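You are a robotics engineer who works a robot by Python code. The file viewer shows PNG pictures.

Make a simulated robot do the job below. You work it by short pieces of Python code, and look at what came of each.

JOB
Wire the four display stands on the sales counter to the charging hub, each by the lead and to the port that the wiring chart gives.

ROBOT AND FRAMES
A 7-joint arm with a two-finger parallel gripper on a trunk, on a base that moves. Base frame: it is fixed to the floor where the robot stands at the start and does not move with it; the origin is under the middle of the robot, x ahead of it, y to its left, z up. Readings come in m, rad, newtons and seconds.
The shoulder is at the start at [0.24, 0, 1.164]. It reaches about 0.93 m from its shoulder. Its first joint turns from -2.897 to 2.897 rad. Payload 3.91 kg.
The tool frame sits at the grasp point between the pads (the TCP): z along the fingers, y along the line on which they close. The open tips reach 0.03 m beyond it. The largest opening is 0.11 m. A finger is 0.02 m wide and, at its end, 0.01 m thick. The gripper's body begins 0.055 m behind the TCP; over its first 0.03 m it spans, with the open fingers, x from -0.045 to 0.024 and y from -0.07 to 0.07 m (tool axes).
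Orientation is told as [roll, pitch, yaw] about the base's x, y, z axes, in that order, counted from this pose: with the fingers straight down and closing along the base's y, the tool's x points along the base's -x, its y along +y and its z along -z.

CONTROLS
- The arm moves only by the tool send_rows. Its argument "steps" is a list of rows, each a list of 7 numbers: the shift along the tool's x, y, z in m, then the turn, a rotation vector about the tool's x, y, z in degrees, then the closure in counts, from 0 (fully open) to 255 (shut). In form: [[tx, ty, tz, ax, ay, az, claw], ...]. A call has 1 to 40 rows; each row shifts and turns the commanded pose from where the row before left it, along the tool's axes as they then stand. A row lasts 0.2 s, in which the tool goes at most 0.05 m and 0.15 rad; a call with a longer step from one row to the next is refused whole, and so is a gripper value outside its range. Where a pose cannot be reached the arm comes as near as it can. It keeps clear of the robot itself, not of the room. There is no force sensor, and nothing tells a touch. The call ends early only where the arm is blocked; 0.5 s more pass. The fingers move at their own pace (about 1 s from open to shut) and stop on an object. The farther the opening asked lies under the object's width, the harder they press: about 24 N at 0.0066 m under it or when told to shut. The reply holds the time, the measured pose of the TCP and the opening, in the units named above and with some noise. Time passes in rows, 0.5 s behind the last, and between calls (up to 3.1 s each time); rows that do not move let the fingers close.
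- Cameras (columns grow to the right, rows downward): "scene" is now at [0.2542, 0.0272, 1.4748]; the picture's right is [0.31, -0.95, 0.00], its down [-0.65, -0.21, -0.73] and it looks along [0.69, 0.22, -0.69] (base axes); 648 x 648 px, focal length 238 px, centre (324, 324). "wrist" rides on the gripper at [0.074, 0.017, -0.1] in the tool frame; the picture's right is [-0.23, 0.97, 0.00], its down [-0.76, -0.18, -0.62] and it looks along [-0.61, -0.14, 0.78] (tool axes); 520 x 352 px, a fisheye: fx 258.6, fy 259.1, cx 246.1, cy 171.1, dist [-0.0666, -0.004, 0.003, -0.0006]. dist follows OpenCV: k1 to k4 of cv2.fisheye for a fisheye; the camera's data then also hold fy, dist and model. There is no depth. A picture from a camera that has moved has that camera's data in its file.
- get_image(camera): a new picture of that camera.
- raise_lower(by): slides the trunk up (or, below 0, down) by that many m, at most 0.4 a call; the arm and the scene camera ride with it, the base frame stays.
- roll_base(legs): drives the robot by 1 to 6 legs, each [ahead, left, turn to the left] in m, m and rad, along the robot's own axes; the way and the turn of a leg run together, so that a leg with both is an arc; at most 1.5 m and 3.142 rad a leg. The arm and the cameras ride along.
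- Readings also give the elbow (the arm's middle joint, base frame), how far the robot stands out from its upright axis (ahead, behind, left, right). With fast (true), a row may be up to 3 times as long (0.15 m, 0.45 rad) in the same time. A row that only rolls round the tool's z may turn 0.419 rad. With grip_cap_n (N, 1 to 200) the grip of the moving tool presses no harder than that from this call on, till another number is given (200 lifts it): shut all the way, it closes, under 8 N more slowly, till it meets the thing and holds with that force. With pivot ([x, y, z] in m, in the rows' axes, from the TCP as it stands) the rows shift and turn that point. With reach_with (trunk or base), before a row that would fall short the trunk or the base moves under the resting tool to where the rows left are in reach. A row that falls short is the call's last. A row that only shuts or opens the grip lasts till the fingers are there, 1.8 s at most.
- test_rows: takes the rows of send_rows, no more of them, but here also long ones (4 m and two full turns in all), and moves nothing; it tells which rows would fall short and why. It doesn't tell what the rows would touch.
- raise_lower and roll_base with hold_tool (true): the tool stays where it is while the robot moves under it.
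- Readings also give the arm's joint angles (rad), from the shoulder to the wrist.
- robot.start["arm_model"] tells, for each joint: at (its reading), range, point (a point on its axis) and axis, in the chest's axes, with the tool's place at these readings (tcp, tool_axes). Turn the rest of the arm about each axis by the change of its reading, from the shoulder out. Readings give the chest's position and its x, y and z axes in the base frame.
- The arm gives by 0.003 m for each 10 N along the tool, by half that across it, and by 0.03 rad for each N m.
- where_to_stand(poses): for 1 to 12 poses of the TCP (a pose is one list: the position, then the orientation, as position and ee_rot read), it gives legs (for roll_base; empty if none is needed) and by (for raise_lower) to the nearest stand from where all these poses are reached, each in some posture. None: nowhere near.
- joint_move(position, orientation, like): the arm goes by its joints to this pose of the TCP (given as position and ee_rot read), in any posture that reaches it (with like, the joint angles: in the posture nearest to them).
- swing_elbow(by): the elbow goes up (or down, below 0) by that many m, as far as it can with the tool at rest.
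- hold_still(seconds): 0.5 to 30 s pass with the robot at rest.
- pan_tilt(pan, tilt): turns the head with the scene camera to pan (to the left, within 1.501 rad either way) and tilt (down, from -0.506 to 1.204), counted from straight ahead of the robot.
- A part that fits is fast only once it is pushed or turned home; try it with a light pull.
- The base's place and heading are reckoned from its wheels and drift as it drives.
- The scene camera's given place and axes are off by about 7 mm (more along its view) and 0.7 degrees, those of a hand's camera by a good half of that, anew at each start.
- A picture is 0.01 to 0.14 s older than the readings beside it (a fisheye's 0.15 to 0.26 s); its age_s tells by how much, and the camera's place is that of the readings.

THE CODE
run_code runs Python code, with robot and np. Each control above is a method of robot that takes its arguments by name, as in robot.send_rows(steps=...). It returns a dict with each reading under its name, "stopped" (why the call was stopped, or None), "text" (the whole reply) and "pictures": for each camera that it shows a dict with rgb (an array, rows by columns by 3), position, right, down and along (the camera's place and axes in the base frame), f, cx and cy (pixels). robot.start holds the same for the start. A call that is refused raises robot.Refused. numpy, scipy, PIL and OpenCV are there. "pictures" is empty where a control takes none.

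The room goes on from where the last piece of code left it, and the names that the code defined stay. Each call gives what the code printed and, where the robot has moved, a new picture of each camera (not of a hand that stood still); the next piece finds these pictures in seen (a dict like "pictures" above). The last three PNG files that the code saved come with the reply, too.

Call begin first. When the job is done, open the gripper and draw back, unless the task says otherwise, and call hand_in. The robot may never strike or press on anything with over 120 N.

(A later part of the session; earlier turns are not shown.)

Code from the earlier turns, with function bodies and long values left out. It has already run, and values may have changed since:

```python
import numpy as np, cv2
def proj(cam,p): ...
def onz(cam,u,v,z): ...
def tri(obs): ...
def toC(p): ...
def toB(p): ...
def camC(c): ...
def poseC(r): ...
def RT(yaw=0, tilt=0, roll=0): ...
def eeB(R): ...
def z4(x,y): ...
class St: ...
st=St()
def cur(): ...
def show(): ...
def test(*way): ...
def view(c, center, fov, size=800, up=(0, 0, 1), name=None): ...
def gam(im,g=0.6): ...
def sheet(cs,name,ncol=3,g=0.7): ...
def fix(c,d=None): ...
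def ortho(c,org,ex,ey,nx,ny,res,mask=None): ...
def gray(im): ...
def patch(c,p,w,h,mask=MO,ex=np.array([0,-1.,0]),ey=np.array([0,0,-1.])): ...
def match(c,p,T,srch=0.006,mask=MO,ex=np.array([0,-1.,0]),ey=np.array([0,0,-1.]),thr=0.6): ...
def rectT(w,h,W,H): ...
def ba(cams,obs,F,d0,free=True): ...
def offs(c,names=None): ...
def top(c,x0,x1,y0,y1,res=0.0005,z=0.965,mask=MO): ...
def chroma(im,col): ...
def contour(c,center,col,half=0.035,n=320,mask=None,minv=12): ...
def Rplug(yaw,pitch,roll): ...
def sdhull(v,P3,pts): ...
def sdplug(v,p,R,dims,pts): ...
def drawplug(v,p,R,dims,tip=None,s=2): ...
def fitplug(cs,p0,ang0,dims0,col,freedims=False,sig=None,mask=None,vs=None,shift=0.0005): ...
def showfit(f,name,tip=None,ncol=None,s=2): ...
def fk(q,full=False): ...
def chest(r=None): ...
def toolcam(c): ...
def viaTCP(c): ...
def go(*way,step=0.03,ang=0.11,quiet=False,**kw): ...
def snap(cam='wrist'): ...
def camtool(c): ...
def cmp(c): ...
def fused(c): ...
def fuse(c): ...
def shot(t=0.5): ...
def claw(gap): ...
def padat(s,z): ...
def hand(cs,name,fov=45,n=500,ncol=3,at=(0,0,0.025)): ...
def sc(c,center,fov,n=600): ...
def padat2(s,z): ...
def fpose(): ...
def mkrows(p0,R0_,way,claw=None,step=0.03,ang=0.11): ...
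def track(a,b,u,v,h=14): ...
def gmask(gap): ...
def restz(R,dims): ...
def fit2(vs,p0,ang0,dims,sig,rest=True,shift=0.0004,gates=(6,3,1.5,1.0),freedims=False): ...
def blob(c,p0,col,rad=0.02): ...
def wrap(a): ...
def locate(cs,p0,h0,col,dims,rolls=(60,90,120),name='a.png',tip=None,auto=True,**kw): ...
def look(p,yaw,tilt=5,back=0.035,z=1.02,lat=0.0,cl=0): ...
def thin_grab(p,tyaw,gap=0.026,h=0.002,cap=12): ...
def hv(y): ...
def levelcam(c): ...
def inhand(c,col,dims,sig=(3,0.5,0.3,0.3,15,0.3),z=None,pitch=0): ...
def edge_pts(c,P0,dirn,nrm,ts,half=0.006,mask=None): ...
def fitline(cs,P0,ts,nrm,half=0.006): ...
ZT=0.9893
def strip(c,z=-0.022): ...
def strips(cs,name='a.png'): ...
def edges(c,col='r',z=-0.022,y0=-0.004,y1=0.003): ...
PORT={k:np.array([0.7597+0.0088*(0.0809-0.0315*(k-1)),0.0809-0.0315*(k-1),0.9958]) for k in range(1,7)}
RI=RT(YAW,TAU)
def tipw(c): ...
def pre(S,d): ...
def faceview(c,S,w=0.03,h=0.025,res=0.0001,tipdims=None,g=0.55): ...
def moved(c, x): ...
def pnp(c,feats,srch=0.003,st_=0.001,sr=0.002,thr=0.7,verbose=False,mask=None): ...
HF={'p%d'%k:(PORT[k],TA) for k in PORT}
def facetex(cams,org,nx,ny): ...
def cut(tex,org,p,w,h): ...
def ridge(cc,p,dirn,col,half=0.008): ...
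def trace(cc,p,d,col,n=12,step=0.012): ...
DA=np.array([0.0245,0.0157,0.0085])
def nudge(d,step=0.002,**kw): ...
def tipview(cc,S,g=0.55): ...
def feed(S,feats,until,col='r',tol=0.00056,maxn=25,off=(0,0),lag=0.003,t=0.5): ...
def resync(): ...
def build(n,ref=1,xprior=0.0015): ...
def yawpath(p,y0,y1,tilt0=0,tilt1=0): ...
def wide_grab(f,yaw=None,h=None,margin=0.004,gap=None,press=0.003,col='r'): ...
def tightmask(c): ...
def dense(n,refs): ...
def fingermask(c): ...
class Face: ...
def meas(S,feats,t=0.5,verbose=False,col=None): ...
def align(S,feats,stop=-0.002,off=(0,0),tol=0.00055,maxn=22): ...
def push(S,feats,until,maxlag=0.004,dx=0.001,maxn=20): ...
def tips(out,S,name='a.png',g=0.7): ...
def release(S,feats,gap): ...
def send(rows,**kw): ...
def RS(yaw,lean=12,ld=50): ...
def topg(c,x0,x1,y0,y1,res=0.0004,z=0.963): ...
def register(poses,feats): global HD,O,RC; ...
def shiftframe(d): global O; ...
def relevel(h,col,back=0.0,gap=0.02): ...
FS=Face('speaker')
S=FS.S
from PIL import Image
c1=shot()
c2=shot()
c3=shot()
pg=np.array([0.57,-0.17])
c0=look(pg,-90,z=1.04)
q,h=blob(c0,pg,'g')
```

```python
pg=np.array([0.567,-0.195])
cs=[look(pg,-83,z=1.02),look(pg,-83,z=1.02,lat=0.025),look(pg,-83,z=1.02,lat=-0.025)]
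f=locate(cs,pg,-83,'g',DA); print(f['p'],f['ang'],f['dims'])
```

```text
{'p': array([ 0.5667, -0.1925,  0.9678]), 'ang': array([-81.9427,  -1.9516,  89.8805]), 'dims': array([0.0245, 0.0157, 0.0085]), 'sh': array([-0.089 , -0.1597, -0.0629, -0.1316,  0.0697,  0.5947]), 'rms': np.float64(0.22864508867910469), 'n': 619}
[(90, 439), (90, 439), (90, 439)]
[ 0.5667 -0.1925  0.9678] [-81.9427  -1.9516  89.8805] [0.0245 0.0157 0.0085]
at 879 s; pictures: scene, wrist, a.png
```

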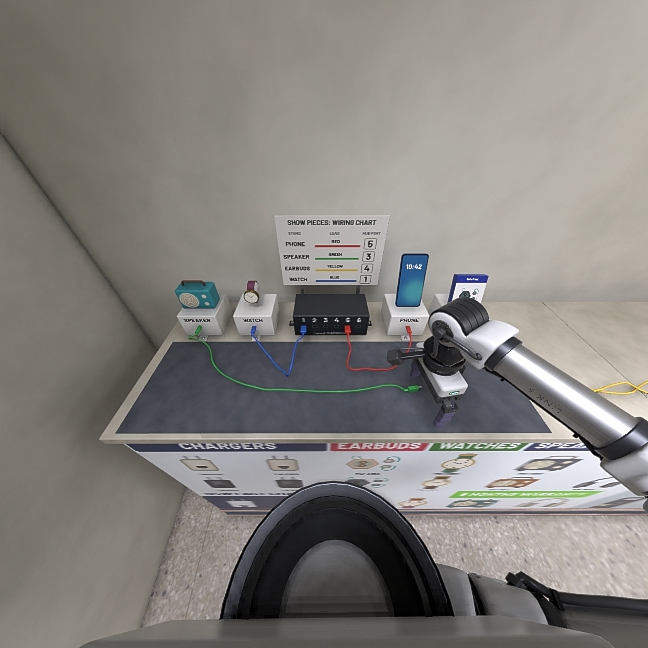

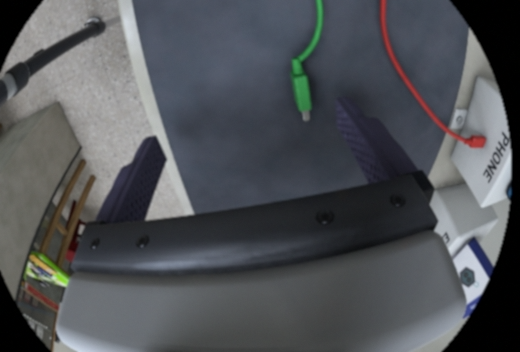

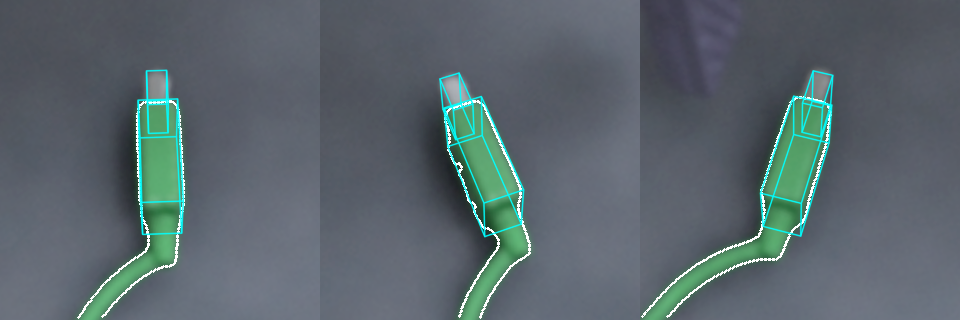

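```python
yaw=f['ang'][0]
go((st.cp+[0,0,0.01],st.cR),quiet=True)
cs=thin_grab(f['p'],yaw)
send([[0,0,0,0,0,0,255]],grip_cap_n=30); shot(0.5)
way=[(np.array([0.567,-0.18,1.05]),RT(yaw,0)),(np.array([0.58,-0.05,1.2]),RT(-50,0)),(np.array([0.58,0.03,1.29]),RT(0,0))]
test(*way,(np.array([0.58,0.03,1.03]),RT(0,0)))
go(*way,step=0.02); c=shot()
```

```text
gap 0.0083
every row is in reach
p [0.5762 0.026  1.2937] roll,tilt,yaw [0.4  0.17 0.34] gap 0.0083 q [1.073, 1.981, -0.883, 1.897, -0.897, 2.0, -2.023] elb [ 0.416 -0.25   1.329] t 890.1
at 891 s; pictures: scene, wrist
```

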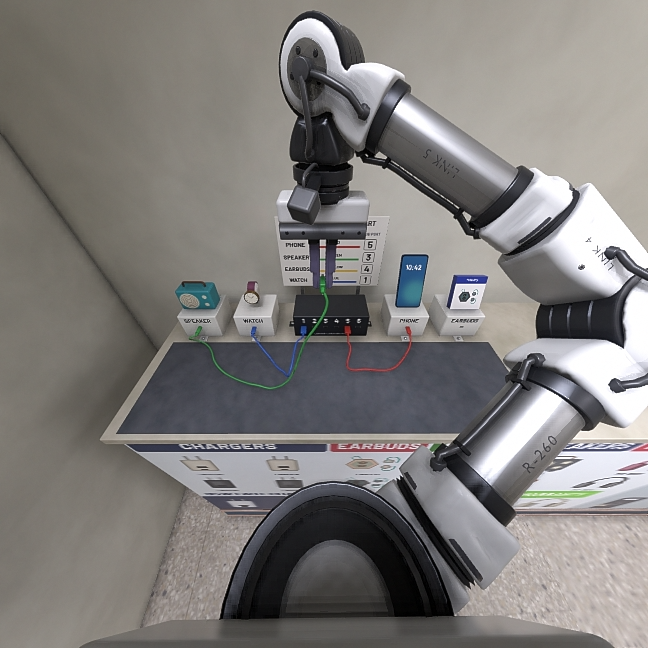

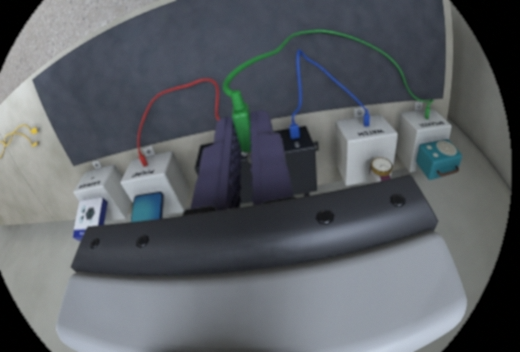

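```python
way=[(np.array([0.56,0.0,1.15]),RT(0,0)),(np.array([0.58,-0.02,1.04]),RT(0,0)),(np.array([0.655,0.02,1.02]),RT(0,0))]
test(*way)
go(*way,step=0.015); c=shot()
go((np.array([0.655,0.02,ZT+0.003]),RT(0,0)),step=0.006); a=shot()
send([[0,0,0,0,0,0,claw(0.04)]]); b=shot(1.0)
go((np.array([0.655,0.02,1.03]),RT(0,0)),step=0.008); d=shot()
Image.fromarray(np.hstack([gam(x['rgb'],0.8)[30:230,140:360] for x in (c,a,b,d)])).resize((1760,400)).save('a.png')
```

```text
every row is in reach
p [0.652  0.0182 1.0204] roll,tilt,yaw [0.4  0.06 0.23] gap 0.0083 q [1.072, 1.719, -1.478, 2.103, -1.395, 1.567, -2.11] elb [ 0.439 -0.276  1.217] t 895.9
p [0.652  0.0191 0.9954] roll,tilt,yaw [0.4  0.17 0.23] gap 0.0083 q [1.066, 1.689, -1.532, 2.112, -1.449, 1.534, -2.103] elb [ 0.44  -0.277  1.206] t 897.8
p [0.652  0.0171 1.0319] roll,tilt,yaw [0.4  0.17 0.34] gap 0.0403 q [1.075, 1.733, -1.456, 2.096, -1.372, 1.581, -2.117] elb [ 0.434 -0.276  1.223] t 901.7
at 902 s; pictures: scene, wrist, a.png
```

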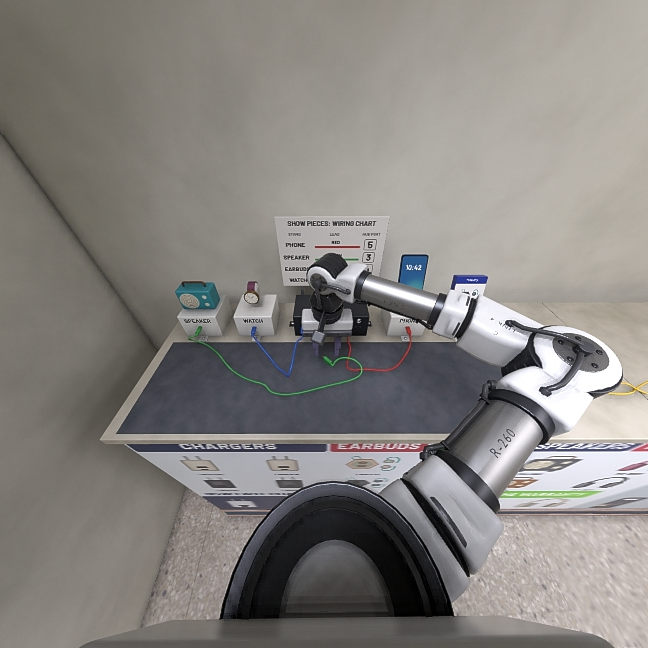

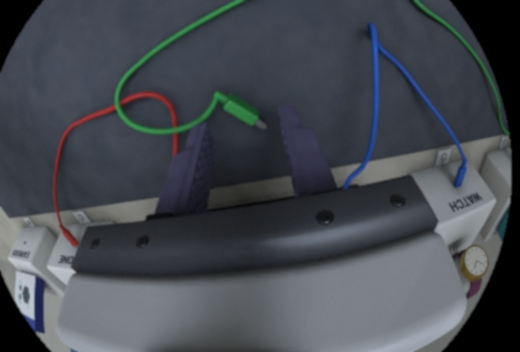

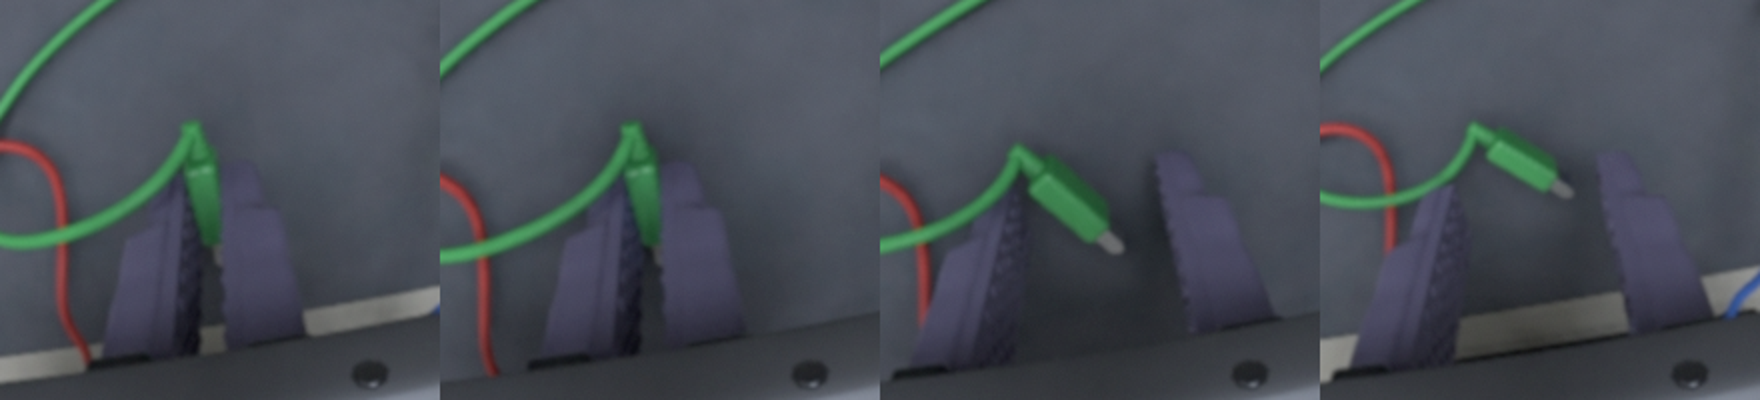

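```python
pg=onz(fix(d),240,110,0.968)[:2]; print(pg)
go((np.array([0.655,0.02,1.04]),RT(0,0),0),quiet=True)
cs=[look(pg,20,z=1.03),look(pg,20,z=1.03,lat=0.025),look(pg,20,z=1.03,lat=-0.025)]
f=locate(cs,pg,50,'g',DA,rolls=(0,30,60,90,120,150)); show()
Image.fromarray(topg(cs[0],0.52,0.76,-0.14,0.16,res=0.0003)).save('b.png')
```

```text
[0.6583 0.0131]
{'p': array([0.6582, 0.0133, 0.9676]), 'ang': array([42.952 , -1.0147, 89.7369]), 'dims': array([0.0245, 0.0157, 0.0085]), 'sh': array([-0.0436, -0.2195,  0.6144, -0.0225, -0.2662,  0.0179]), 'rms': np.float64(0.17227538745624335), 'n': 597}
[(36, 203), (74, 183), (90, 486), (90, 488), (90, 486), (216, 203)]
p [ 0.6663 -0.0237  1.0336] roll,tilt,yaw [ 0.23  5.21 19.94] gap 0.1098 q [1.182, 1.684, -1.426, 2.096, -1.447, 1.559, -2.567] elb [ 0.405 -0.299  1.207] t 907.6
at 908 s; pictures: scene, wrist, a.png, b.png
```

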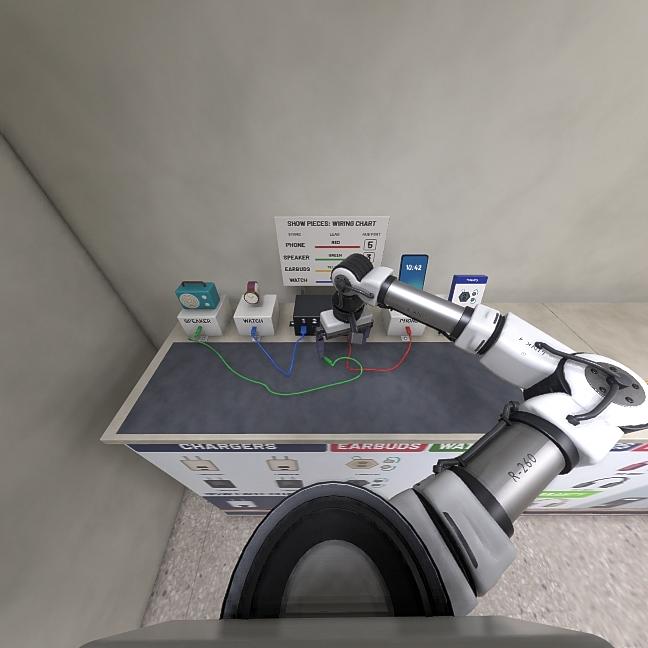

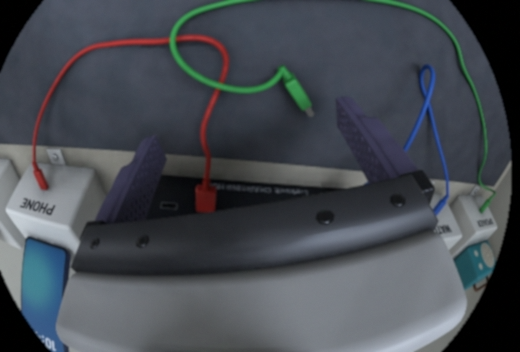

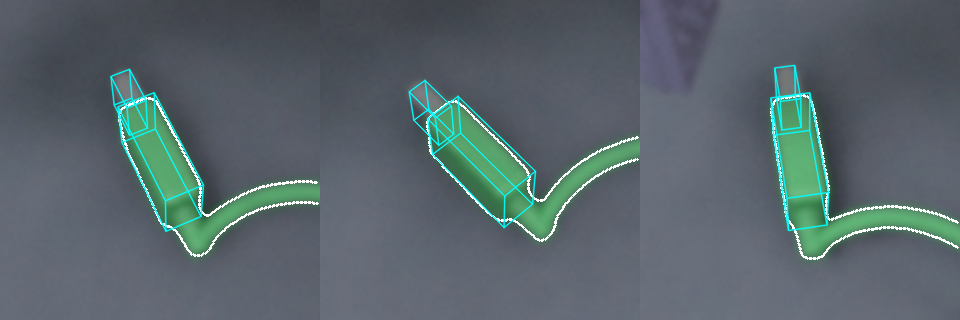

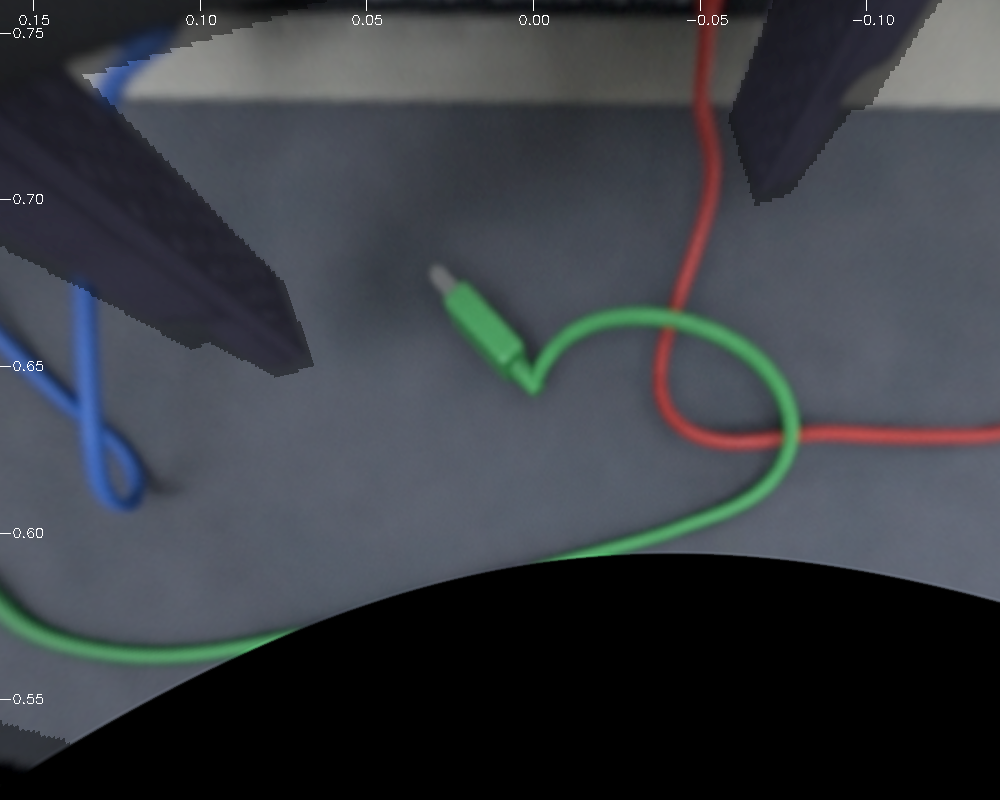

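```python
for (x,y,yw,rl) in [(0.58,-0.2,-90,48),(0.58,-0.2,-70,48),(0.58,-0.18,-45,48),(0.58,-0.15,0,48),(0.53,-0.2,-90,-48)]:
    print(x,y,yw,rl); test((np.array([0.6,0.0,1.2]),RT(0,0)),(np.array([0.58,0.0,1.3]),RT(yw/2,0,rl/2)),(np.array([x,y*0.5,1.25]),RT(yw,0,rl)),(np.array([x,y,0.99]),RT(yw,0,rl)))
```

```text
0.58 -0.2 -90 48
would fall short: row 11 (row 11: the arm would meet the robot's body; short by 0.056 m and 0.0 rad; another posture of the arm reaches the last pose; with reach_with the robot looks for a place from which the rows are in reach)
0.58 -0.2 -70 48
would fall short: row 11 (row 11: the arm would meet the robot's body; short by 0.022 m and 0.0 rad; another posture of the arm reaches the last pose; with reach_with the robot looks for a place from which the rows are in reach)
0.58 -0.18 -45 48
every row is in reach
0.58 -0.15 0 48
every row is in reach
0.53 -0.2 -90 -48
would fall short: row 4, 5, 6, 7, 8, 9, 10, 11 (row 4: joint 2, 6 at its end (1 is at the shoulder); short by 0.004 m and 0.035 rad; another posture of the arm reaches the last pose; with reach_with the robot looks for a place from which the rows are in reach)
at 908 s; pictures: scene, wrist
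```

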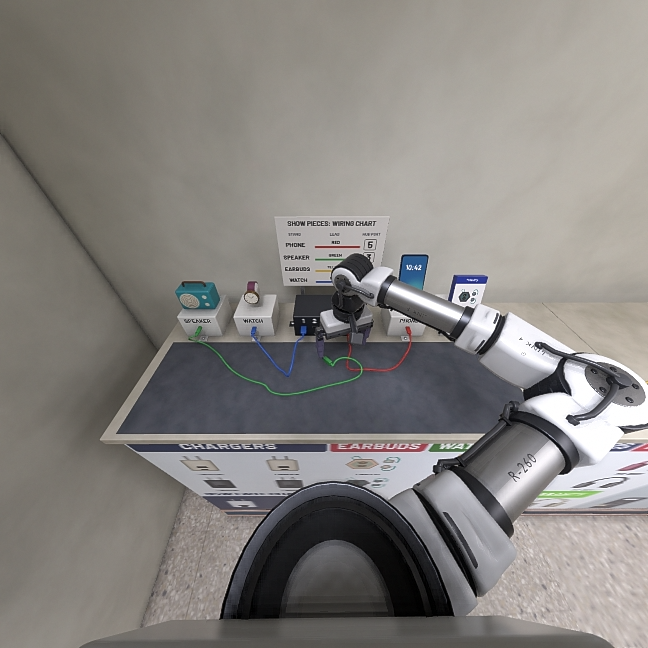

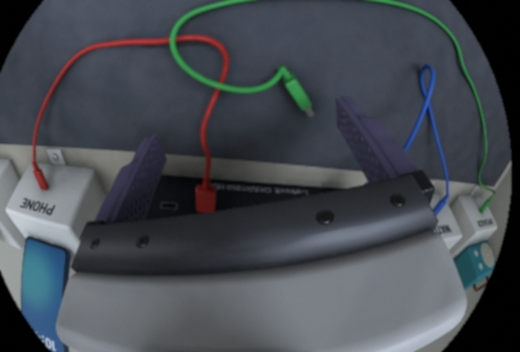

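```python
yaw=f['ang'][0]
go((np.array([f['p'][0],f['p'][1],1.04]),RT(20,0),claw(0.021)),quiet=True)
test((np.array([f['p'][0],f['p'][1],0.995]),RT(yaw,0)))
cs=thin_grab(f['p']+hv(yaw)*0.002,yaw,gap=0.021,h=0.003)
send([[0,0,0,0,0,0,255]],grip_cap_n=30); shot(0.5)
way=[(np.array([0.65,0.01,1.06]),RT(30,0)),(np.array([0.6,0.0,1.2]),RT(0,0)),(np.array([0.58,-0.02,1.31]),RT(-22,0,24)),(np.array([0.57,-0.08,1.27]),RT(-45,0,48))]
test(*way)
go(*way,step=0.02); c=shot()
```

```text
every row is in reach
gap 0.008
every row is in reach
p [ 0.5678 -0.0832  1.2704] roll,tilt,yaw [ 48.36   0.06 -44.86] gap 0.008 q [1.721, 1.592, -0.803, 2.185, -0.925, 1.325, -1.703] elb [ 0.208 -0.337  1.192] t 919.5
at 920 s; pictures: scene, wrist
```

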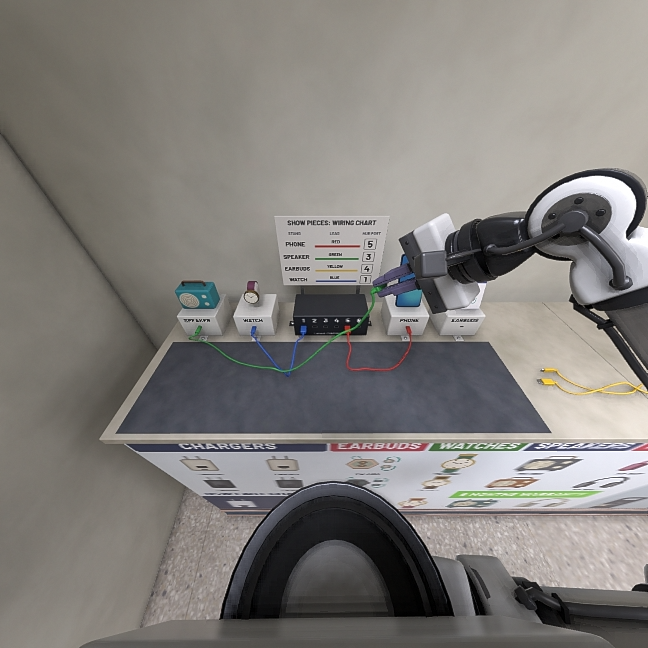

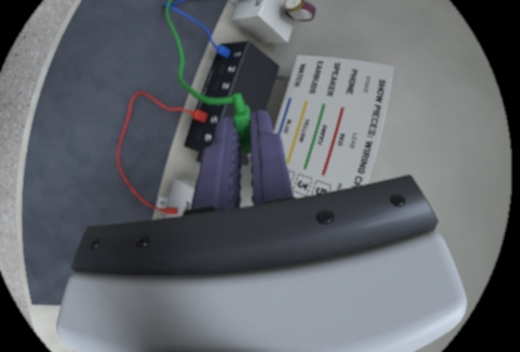

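```python
RL=RT(-45,0,46)
way=[(np.array([0.55,-0.13,1.15]),RL),(np.array([0.55,-0.185,1.02]),RL)]
test(*way,(np.array([0.55,-0.185,0.996]),RL))
go(*way,step=0.015); c=shot()
```

```text
every row is in reach
p [ 0.5481 -0.1842  1.0195] roll,tilt,yaw [ 46.41   0.11 -44.81] gap 0.008 q [2.053, 1.105, -1.332, 2.25, -1.314, 1.386, -2.208] elb [ 0.118 -0.283  1.009] t 924.2
at 925 s; pictures: scene, wrist
```

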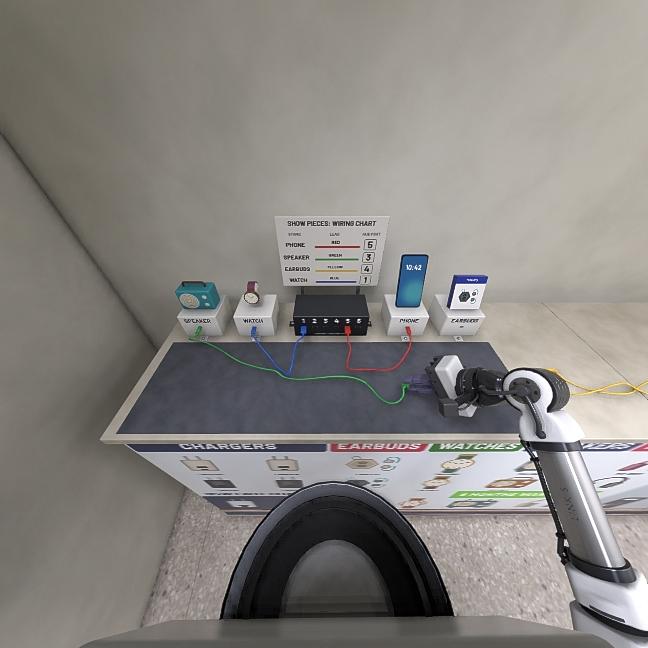

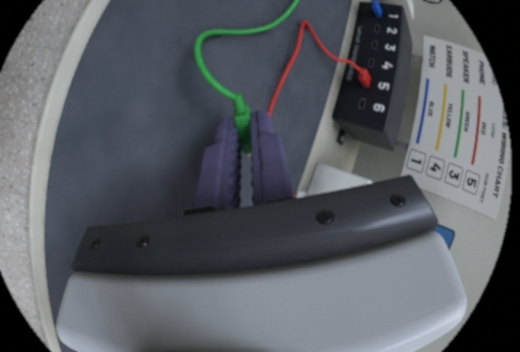

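```python
go((np.array([0.555,-0.195,0.9965]),RL),step=0.005); a=shot(); print(a['fp'])
send([[0,0,0,0,0,0,claw(0.016)]]); b=shot(1.0)
go((st.cp-RL[:,2]*0.012,RL),step=0.003); c=shot()
go((st.cp-RL[:,2]*0.02+[0,0,0.01],RL,claw(0.03)),step=0.005); d=shot()
Image.fromarray(np.hstack([gam(x['rgb'],0.8)[10:210,140:360] for x in (a,b,c,d)])).resize((1760,400)).save('a.png')
```

```text
p [ 0.5547 -0.1987  0.9953] roll,tilt,yaw [ 46.47   0.11 -44.69] gap 0.008 q [2.059, 1.077, -1.377, 2.206, -1.349, 1.382, -2.267] elb [ 0.119 -0.278  0.995] t 926.3
[ 0.5544 -0.1978  0.9953]
p [ 0.5473 -0.2035  1.0052] roll,tilt,yaw [ 46.41   0.17 -44.69] gap 0.0162 q [2.063, 1.073, -1.335, 2.203, -1.326, 1.419, -2.265] elb [ 0.115 -0.277  0.997] t 929.7
p [ 0.5378 -0.2136  1.028 ] roll,tilt,yaw [ 46.41   0.17 -44.69] gap 0.0299 q [2.056, 1.077, -1.257, 2.19, -1.283, 1.478, -2.255] elb [ 0.116 -0.28   0.997] t 932.0
at 933 s; pictures: scene, wrist, a.png
```

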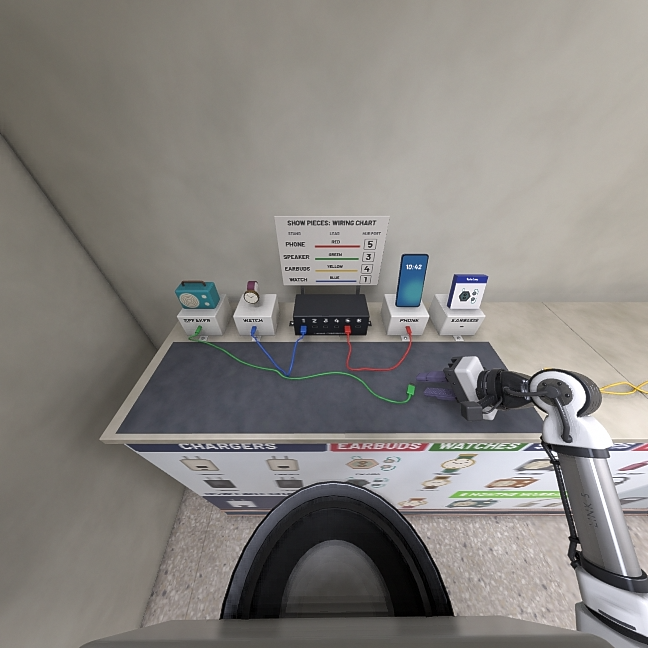

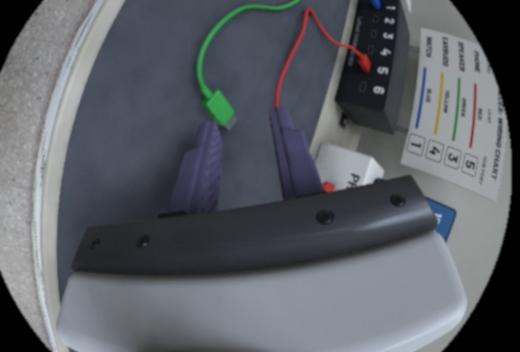

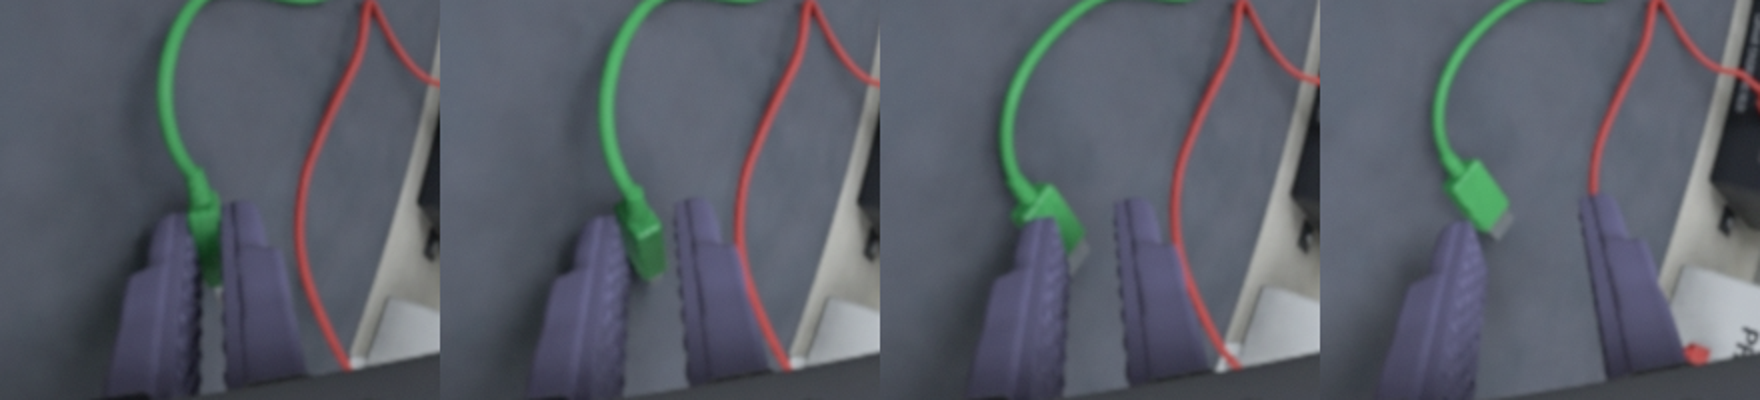

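```python
pg=onz(fix(d),221,108,0.964)[:2]; print(pg)
go((np.array([0.55,-0.2,1.07]),RT(-35,0,25),0),(np.array([pg[0],pg[1],1.05]),RT(-20,5)))
cs=[look(pg,-20,z=1.02),look(pg,-20,z=1.02,lat=0.025),look(pg,-20,z=1.02,lat=-0.025)]
f=locate(cs,pg,-15,'g',DA,rolls=(0,30,90,150)); show()
```

```text
[ 0.5684 -0.1891]
p [ 0.5679 -0.1921  1.0487] roll,tilt,yaw [  0.46   5.1  -19.77] gap 0.1102 q [1.688, 1.606, -1.328, 2.215, -1.461, 1.681, -2.264] elb [ 0.231 -0.341  1.186] t 934.8
{'p': array([ 0.5673, -0.1888,  0.9625]), 'ang': array([-24.4365,   1.2004, 178.9226]), 'dims': array([0.0245, 0.0157, 0.0085]), 'sh': array([ 0.0981,  0.07  ,  0.0048, -0.1944, -0.1537, -0.4207]), 'rms': np.float64(0.2015795161254173), 'n': 671}
[(-1, 486), (-1, 486), (47, 364), (179, 486)]
p [ 0.5538 -0.2261  1.0214] roll,tilt,yaw [  0.46   5.16 -19.88] gap 0.1102 q [1.773, 1.564, -1.395, 2.203, -1.531, 1.648, -2.37] elb [ 0.196 -0.339  1.168] t 938.8
at 939 s; pictures: scene, wrist, a.png
```

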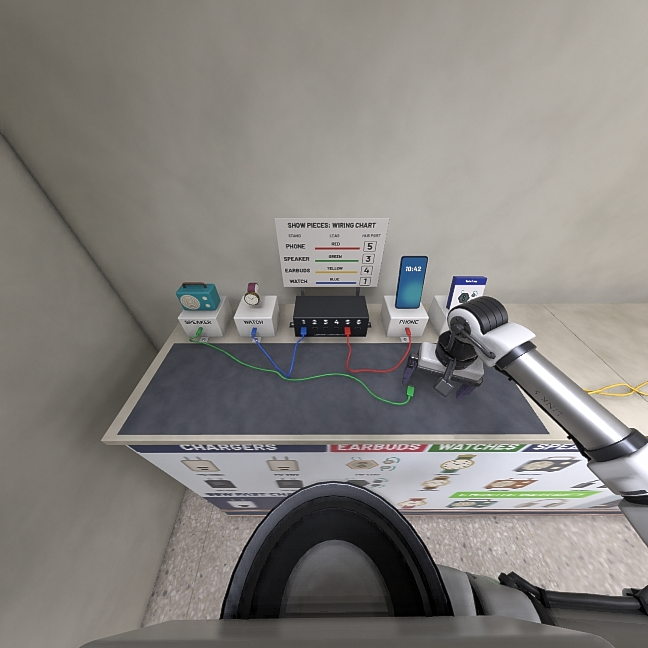

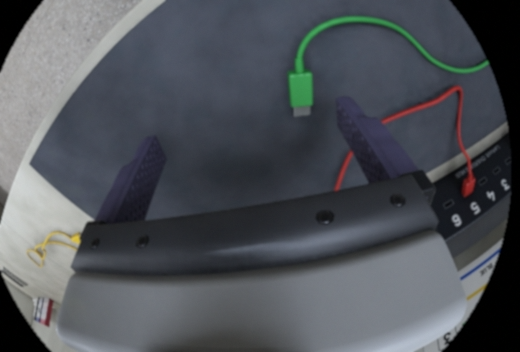

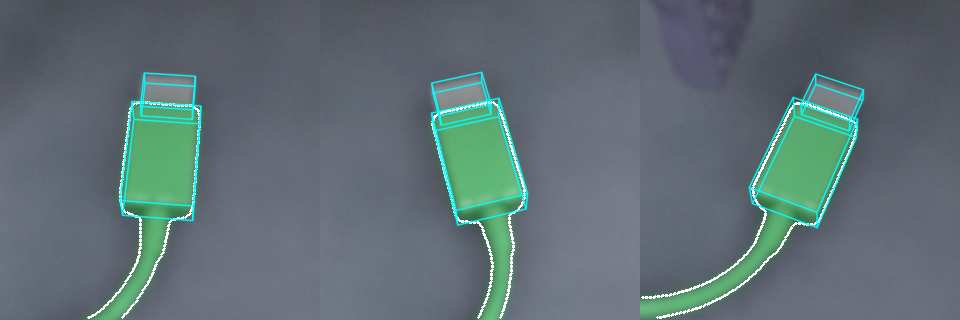

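```python
st.col='g'
yaw=f['ang'][0]
test((np.array([0.558,-0.185,1.02]),RT(yaw,20)),(np.array([0.558,-0.185,0.986]),RT(yaw,20)))
go((np.array([0.558,-0.19,1.03]),RT(yaw,15)),quiet=True)
cs=wide_grab(f,h=0.002,col='g'); strips(cs); show()
```

```text
every row is in reach
height 0.002016042557495594
light 0.0157
pressed 0.0159 -0.00041607124172888393 [27.2 21.1 -1.2]
lifted 0.0147 [27.2 21.6 -1.2]
p [ 0.5567 -0.1857  1.014 ] roll,tilt,yaw [  0.4   20.   -24.29] gap 0.0147 q [1.819, 1.536, -1.403, 2.44, -1.763, 1.522, -2.108] elb [ 0.182 -0.334  1.154] t 950.7
at 951 s; pictures: scene, wrist, a.png
```

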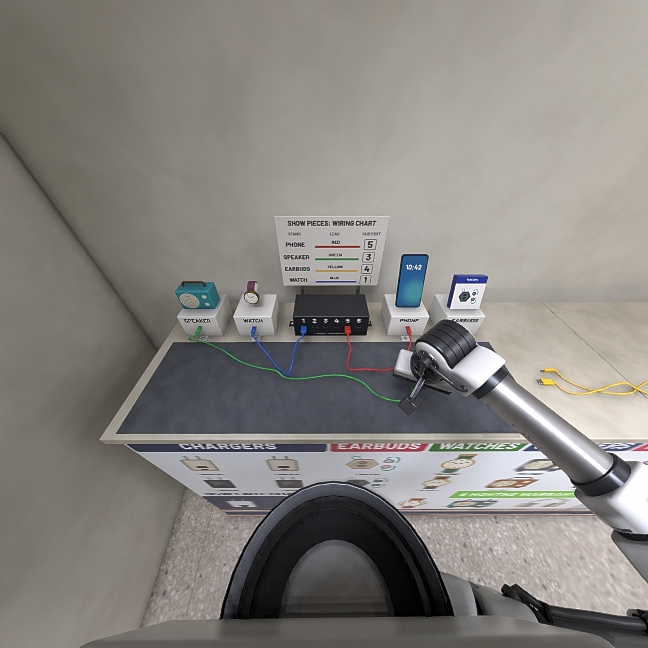

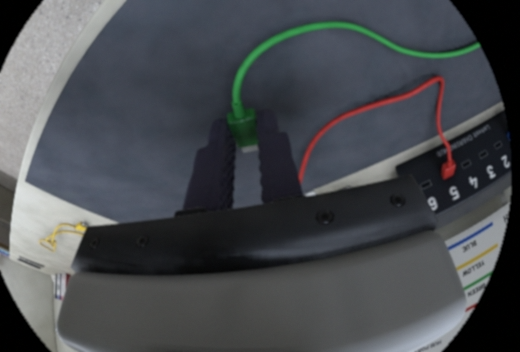

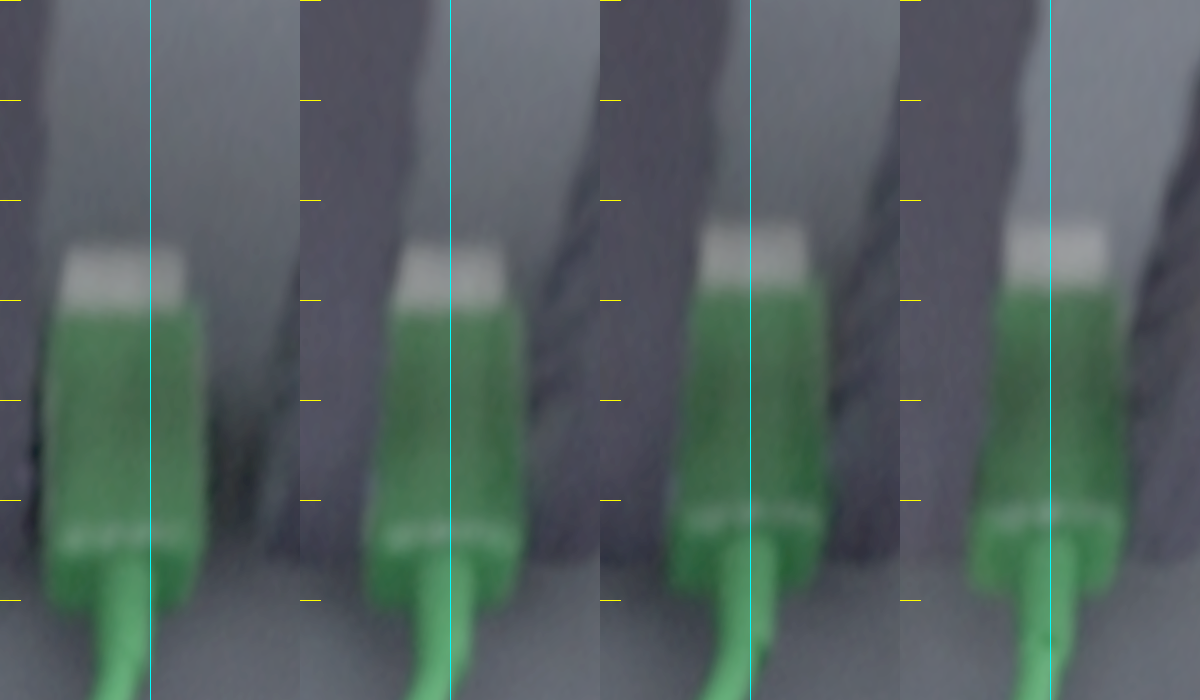

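```python
st.tip=np.array([0.0322,-0.0002,-0.0262]); S=PORT[3]; print(S)
way=[(np.array([0.58,-0.15,1.07]),RT(-15,15)),(np.array([0.62,-0.02,1.07]),RT(-0.5,15)),(pre(S,0.06)+[0,0,0.02],RI),(pre(S,0.03),RI)]
test(*way)
go(*way,step=0.015); e=meas(S,HF,verbose=True)
go((pre(S,0.013),RI),step=0.004,quiet=True)
e=align(S,HF,stop=-0.004,maxn=12)
tips([st.cc],S)
Image.fromarray(faceview(st.c,S,w=0.08,h=0.04,res=0.00015)).save('b.png')
```

```text
[0.7599 0.0179 0.9958]
every row is in reach
p [0.694  0.0146 1.0222] roll,tilt,yaw [ 0.46 20.23 -0.52] gap 0.0147 q [1.115, 1.632, -1.47, 2.203, -1.773, 1.449, -2.032] elb [ 0.427 -0.287  1.195] t 955.9
pnp ['p6', 'l1', 'l6'] [ 0.41  0.53 -0.51 -0.19  0.19  0.34] sd [0.17 0.2  0.16] rms 0.03
tip [-32.76  -1.6    3.79] cmd [-30.  -0.   0.] fused [-33.2  -2.1   4.3] ang [ 0.3 -0.3  0.2] n 3 gap 0.0147 ed [21.  -1.2]
tip [-15.85  -1.59   1.84] cmd [-13.   0.   0.] fused [-15.2  -1.9   1.5] ang [ 0.3 -0.2  0.2] n 4 gap 0.0147 ed [21.7 -1.2]
tip [-12.7    0.32   1.82] cmd [-9.   1.1 -1.3] fused [-12.8   0.3   1.8] ang [ 0.4 -0.3  0.2] n 4 gap 0.0147 ed [22.1 -1.3]
tip [-8.13  0.37 -0.27] cmd [-5.   1.1 -2.6] fused [-8.5 -0.5 -0.6] ang [ 0.3 -0.3  0.1] n 4 gap 0.0147 ed [21.7 -1.2]
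tip [-4.9   0.25 -0.25] cmd [-2.5  1.1 -2.6] fused [-4.8 -0.2 -0.3] ang [ 0.4 -0.3  0.2] n 7 gap 0.0147 ed [21.6 -1.3]
tip [-3.9  -0.78 -0.36] cmd [-1.5  1.1 -2.6] fused [-3.3 -1.6  0.1] ang [ 0.3 -0.3  0.1] n 7 gap 0.0147 ed [21.7 -1.2]
tip [-3.94  0.19 -0.38] cmd [-1.5  1.7 -2.6] fused [-3.9 -0.5 -0.5] ang [ 0.3 -0.3  0.2] n 7 gap 0.0147 ed [21.5 -1.2]
at 965 s; pictures: scene, wrist, a.png, b.png
```

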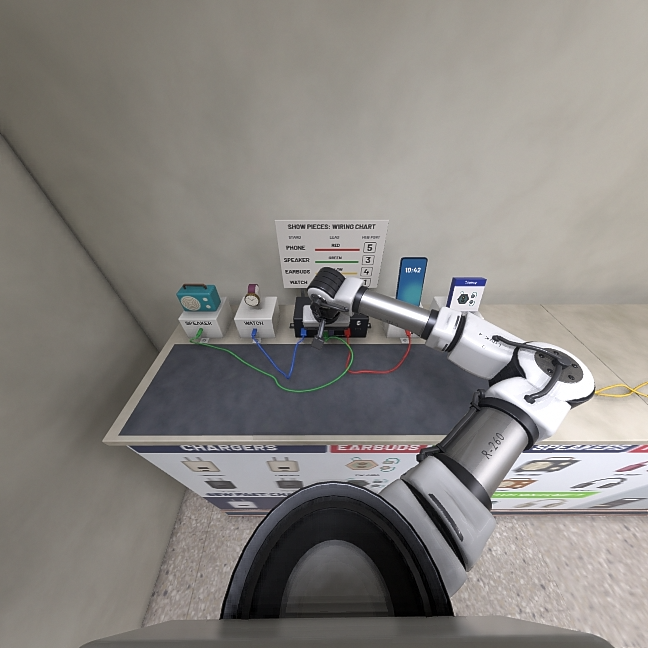

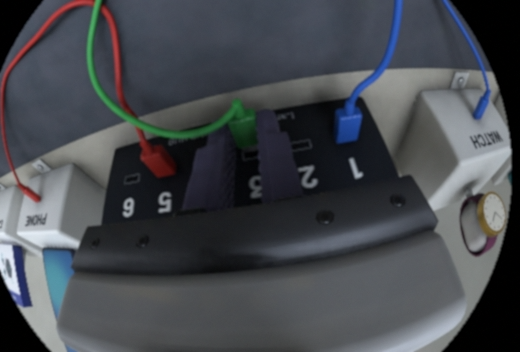

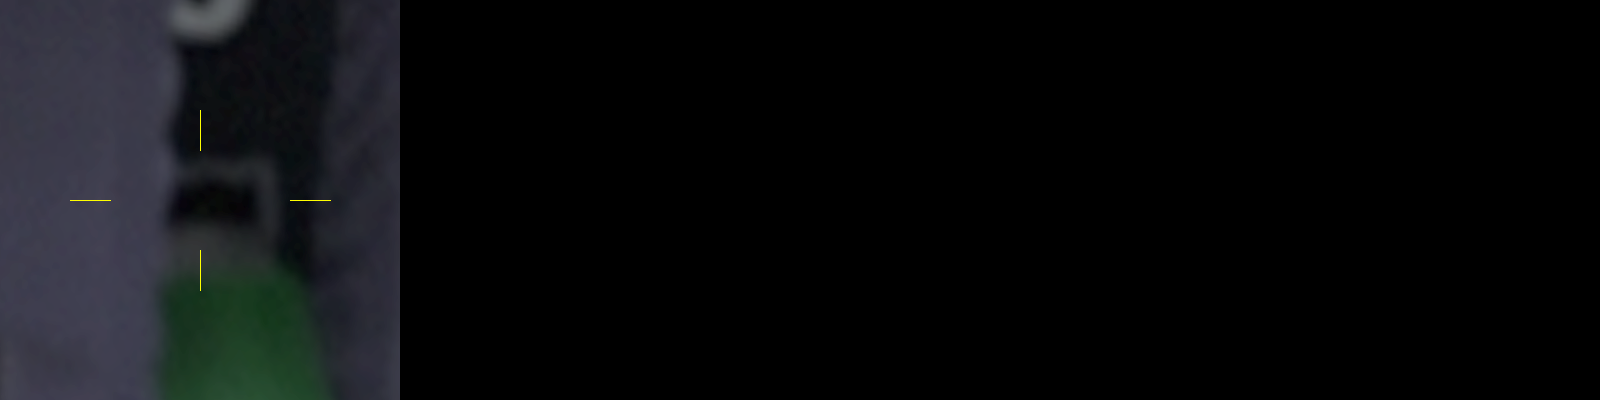

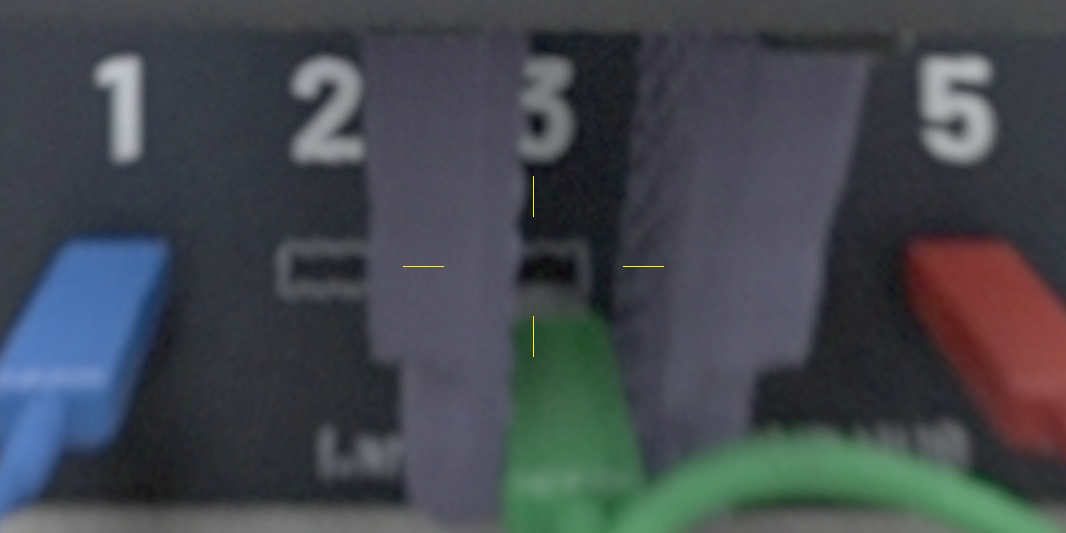

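```python
st.lag0=st.lag[0]; print(st.lag0)
e,out=push(S,HF,0.003,maxlag=0.004)
tips(out,S)
```

```text
0.0024234634557993313
tip [-2.96  0.24 -0.41] cmd [-0.5  1.7 -2.6] fused [-2.9  0.3 -0.3] ang [ 0.3 -0.3  0.2] n 7 gap 0.0147 ed [22.1 -1.3]
tip [-2.92  0.2   0.59] cmd [ 0.5  1.7 -2.6] fused [-2.1 -0.9  0.6] ang [ 0.3 -0.3  0.1] n 7 gap 0.0147 ed [21.9 -1.2]
tip [-1.96  1.17 -0.46] cmd [ 1.5  1.7 -2.6] fused [-1.1  0.3 -0.7] ang [ 0.3 -0.3  0.2] n 7 gap 0.0147 ed [21.9 -1.2]
tip [-1.    0.2  -0.54] cmd [ 2.5  1.7 -2.6] fused [-0.4 -0.5 -0.8] ang [ 0.3 -0.3  0.2] n 7 gap 0.0147 ed [21.9 -1.3]
tip [-0.3   1.19  0.21] cmd [ 3.5  1.7 -2.6] fused [ 0.2  0.8 -0.2] ang [ 0.3 -0.3  0.2] n 7 gap 0.0147 ed [22.  -1.2]
tip [0.39 1.15 0.22] cmd [ 4.5  1.7 -2.6] fused [0.8 0.7 0.3] ang [ 0.4 -0.3  0.2] n 7 gap 0.0147 ed [21.8 -1.3]
tip [0.69 1.11 0.24] cmd [ 5.5  1.7 -2.6] fused [ 1.2 -0.1  0.1] ang [ 0.3 -0.2  0.2] n 7 gap 0.0147 ed [21.6 -1.2]
tip [1.72 0.66 0.22] cmd [ 6.5  1.7 -2.6] fused [2.1 0.2 0.2] ang [0.3 0.  0.1] n 7 gap 0.0147 ed [21.7 -1.3]
tip [2.29 0.47 0.17] cmd [ 7.5  1.7 -2.6] fused [3.  0.3 0.1] ang [ 0.3 -0.1  0.2] n 7 gap 0.0147 ed [22.  -1.3]
tip [3.27 0.18 0.2 ] cmd [ 8.5  1.7 -2.6] fused [ 3.3 -0.3  0.2] ang [ 0.3 -0.1  0.1] n 7 gap 0.0147 ed [22.2 -1.3]
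reached
at 975 s; pictures: scene, wrist, a.png
```

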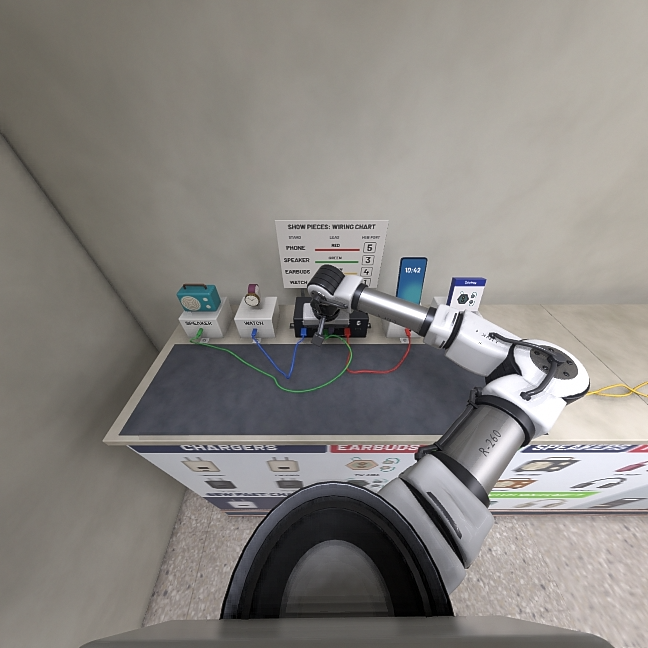

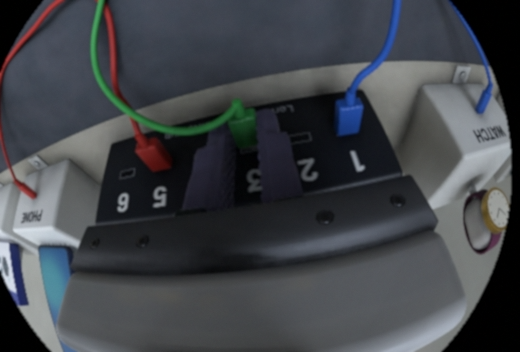

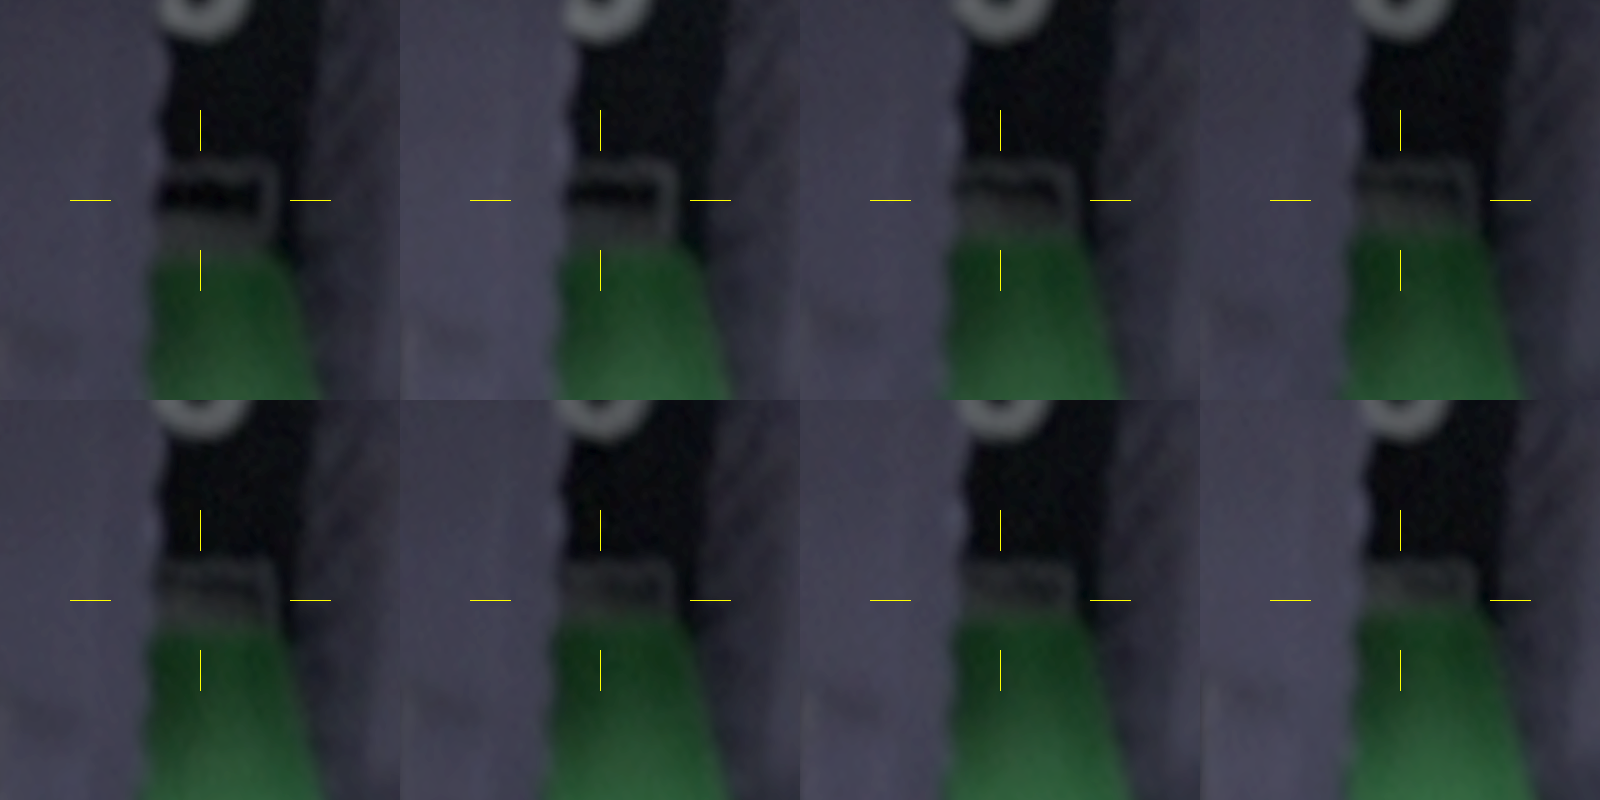

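```python
e,out=push(S,HF,0.0098,maxlag=0.0078,maxn=11)
tips(out,S)
```

```text
tip [3.69 0.11 0.15] cmd [ 9.5  1.7 -2.6] fused [ 5.  -0.4 -0.2] ang [0.3 0.  0.2] n 7 gap 0.0147 ed [22.  -1.2]
tip [4.34 0.14 0.2 ] cmd [10.5  1.7 -2.6] fused [ 4.8 -0.8 -0.2] ang [0.3 0.2 0.1] n 7 gap 0.0147 ed [22.1 -1.3]
tip [4.64 0.21 0.17] cmd [11.5  1.7 -2.6] fused [ 6.  -0.8 -0.2] ang [ 0.1  0.3 -0.1] n 7 gap 0.0147 ed [21.9 -1.3]
tip [5.11 0.21 0.16] cmd [12.5  1.7 -2.6] fused [ 6.1 -0.5  0.2] ang [0.1 0.4 0. ] n 7 gap 0.0147 ed [22.  -1.3]
tip [6.91 0.21 0.13] cmd [13.5  1.7 -2.6] fused [ 7.8 -0.3 -0.2] ang [ 0.1  0.2 -0. ] n 7 gap 0.0147 ed [22.2 -1.3]
tip [7.55 0.2  0.15] cmd [14.5  1.7 -2.6] fused [ 8.7 -0.2 -0.4] ang [0.2 0.2 0. ] n 7 gap 0.0147 ed [21.9 -1.3]
tip [8.34 0.21 0.14] cmd [15.5  1.7 -2.6] fused [ 9.3 -0.7  0.2] ang [ 0.2  0.1 -0. ] n 7 gap 0.0147 ed [21.7 -1.3]
tip [8.99 0.2  0.14] cmd [16.5  1.7 -2.6] fused [ 9.9 -1.1 -0. ] ang [0.2 0.2 0. ] n 7 gap 0.0147 ed [22.1 -1.3]
tip [9.04 0.2  0.11] cmd [17.5  1.7 -2.6] fused [ 9.9 -1.1 -0.1] ang [ 0.1  0.3 -0. ] n 7 gap 0.0147 ed [22.5 -1.3]
tip [9.06 0.21 0.09] cmd [18.5  1.7 -2.6] fused [10.  -1.1  0.4] ang [ 0.1  0.5 -0. ] n 7 gap 0.0147 ed [21.  -1.3]
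tip [9.08 0.21 0.07] cmd [19.5  1.7 -2.6] fused [10.1 -0.6  0.2] ang [0.2 0.8 0.1] n 7 gap 0.0147 ed [22.1 -1.3]
held back
at 986 s; pictures: scene, wrist, a.png
```

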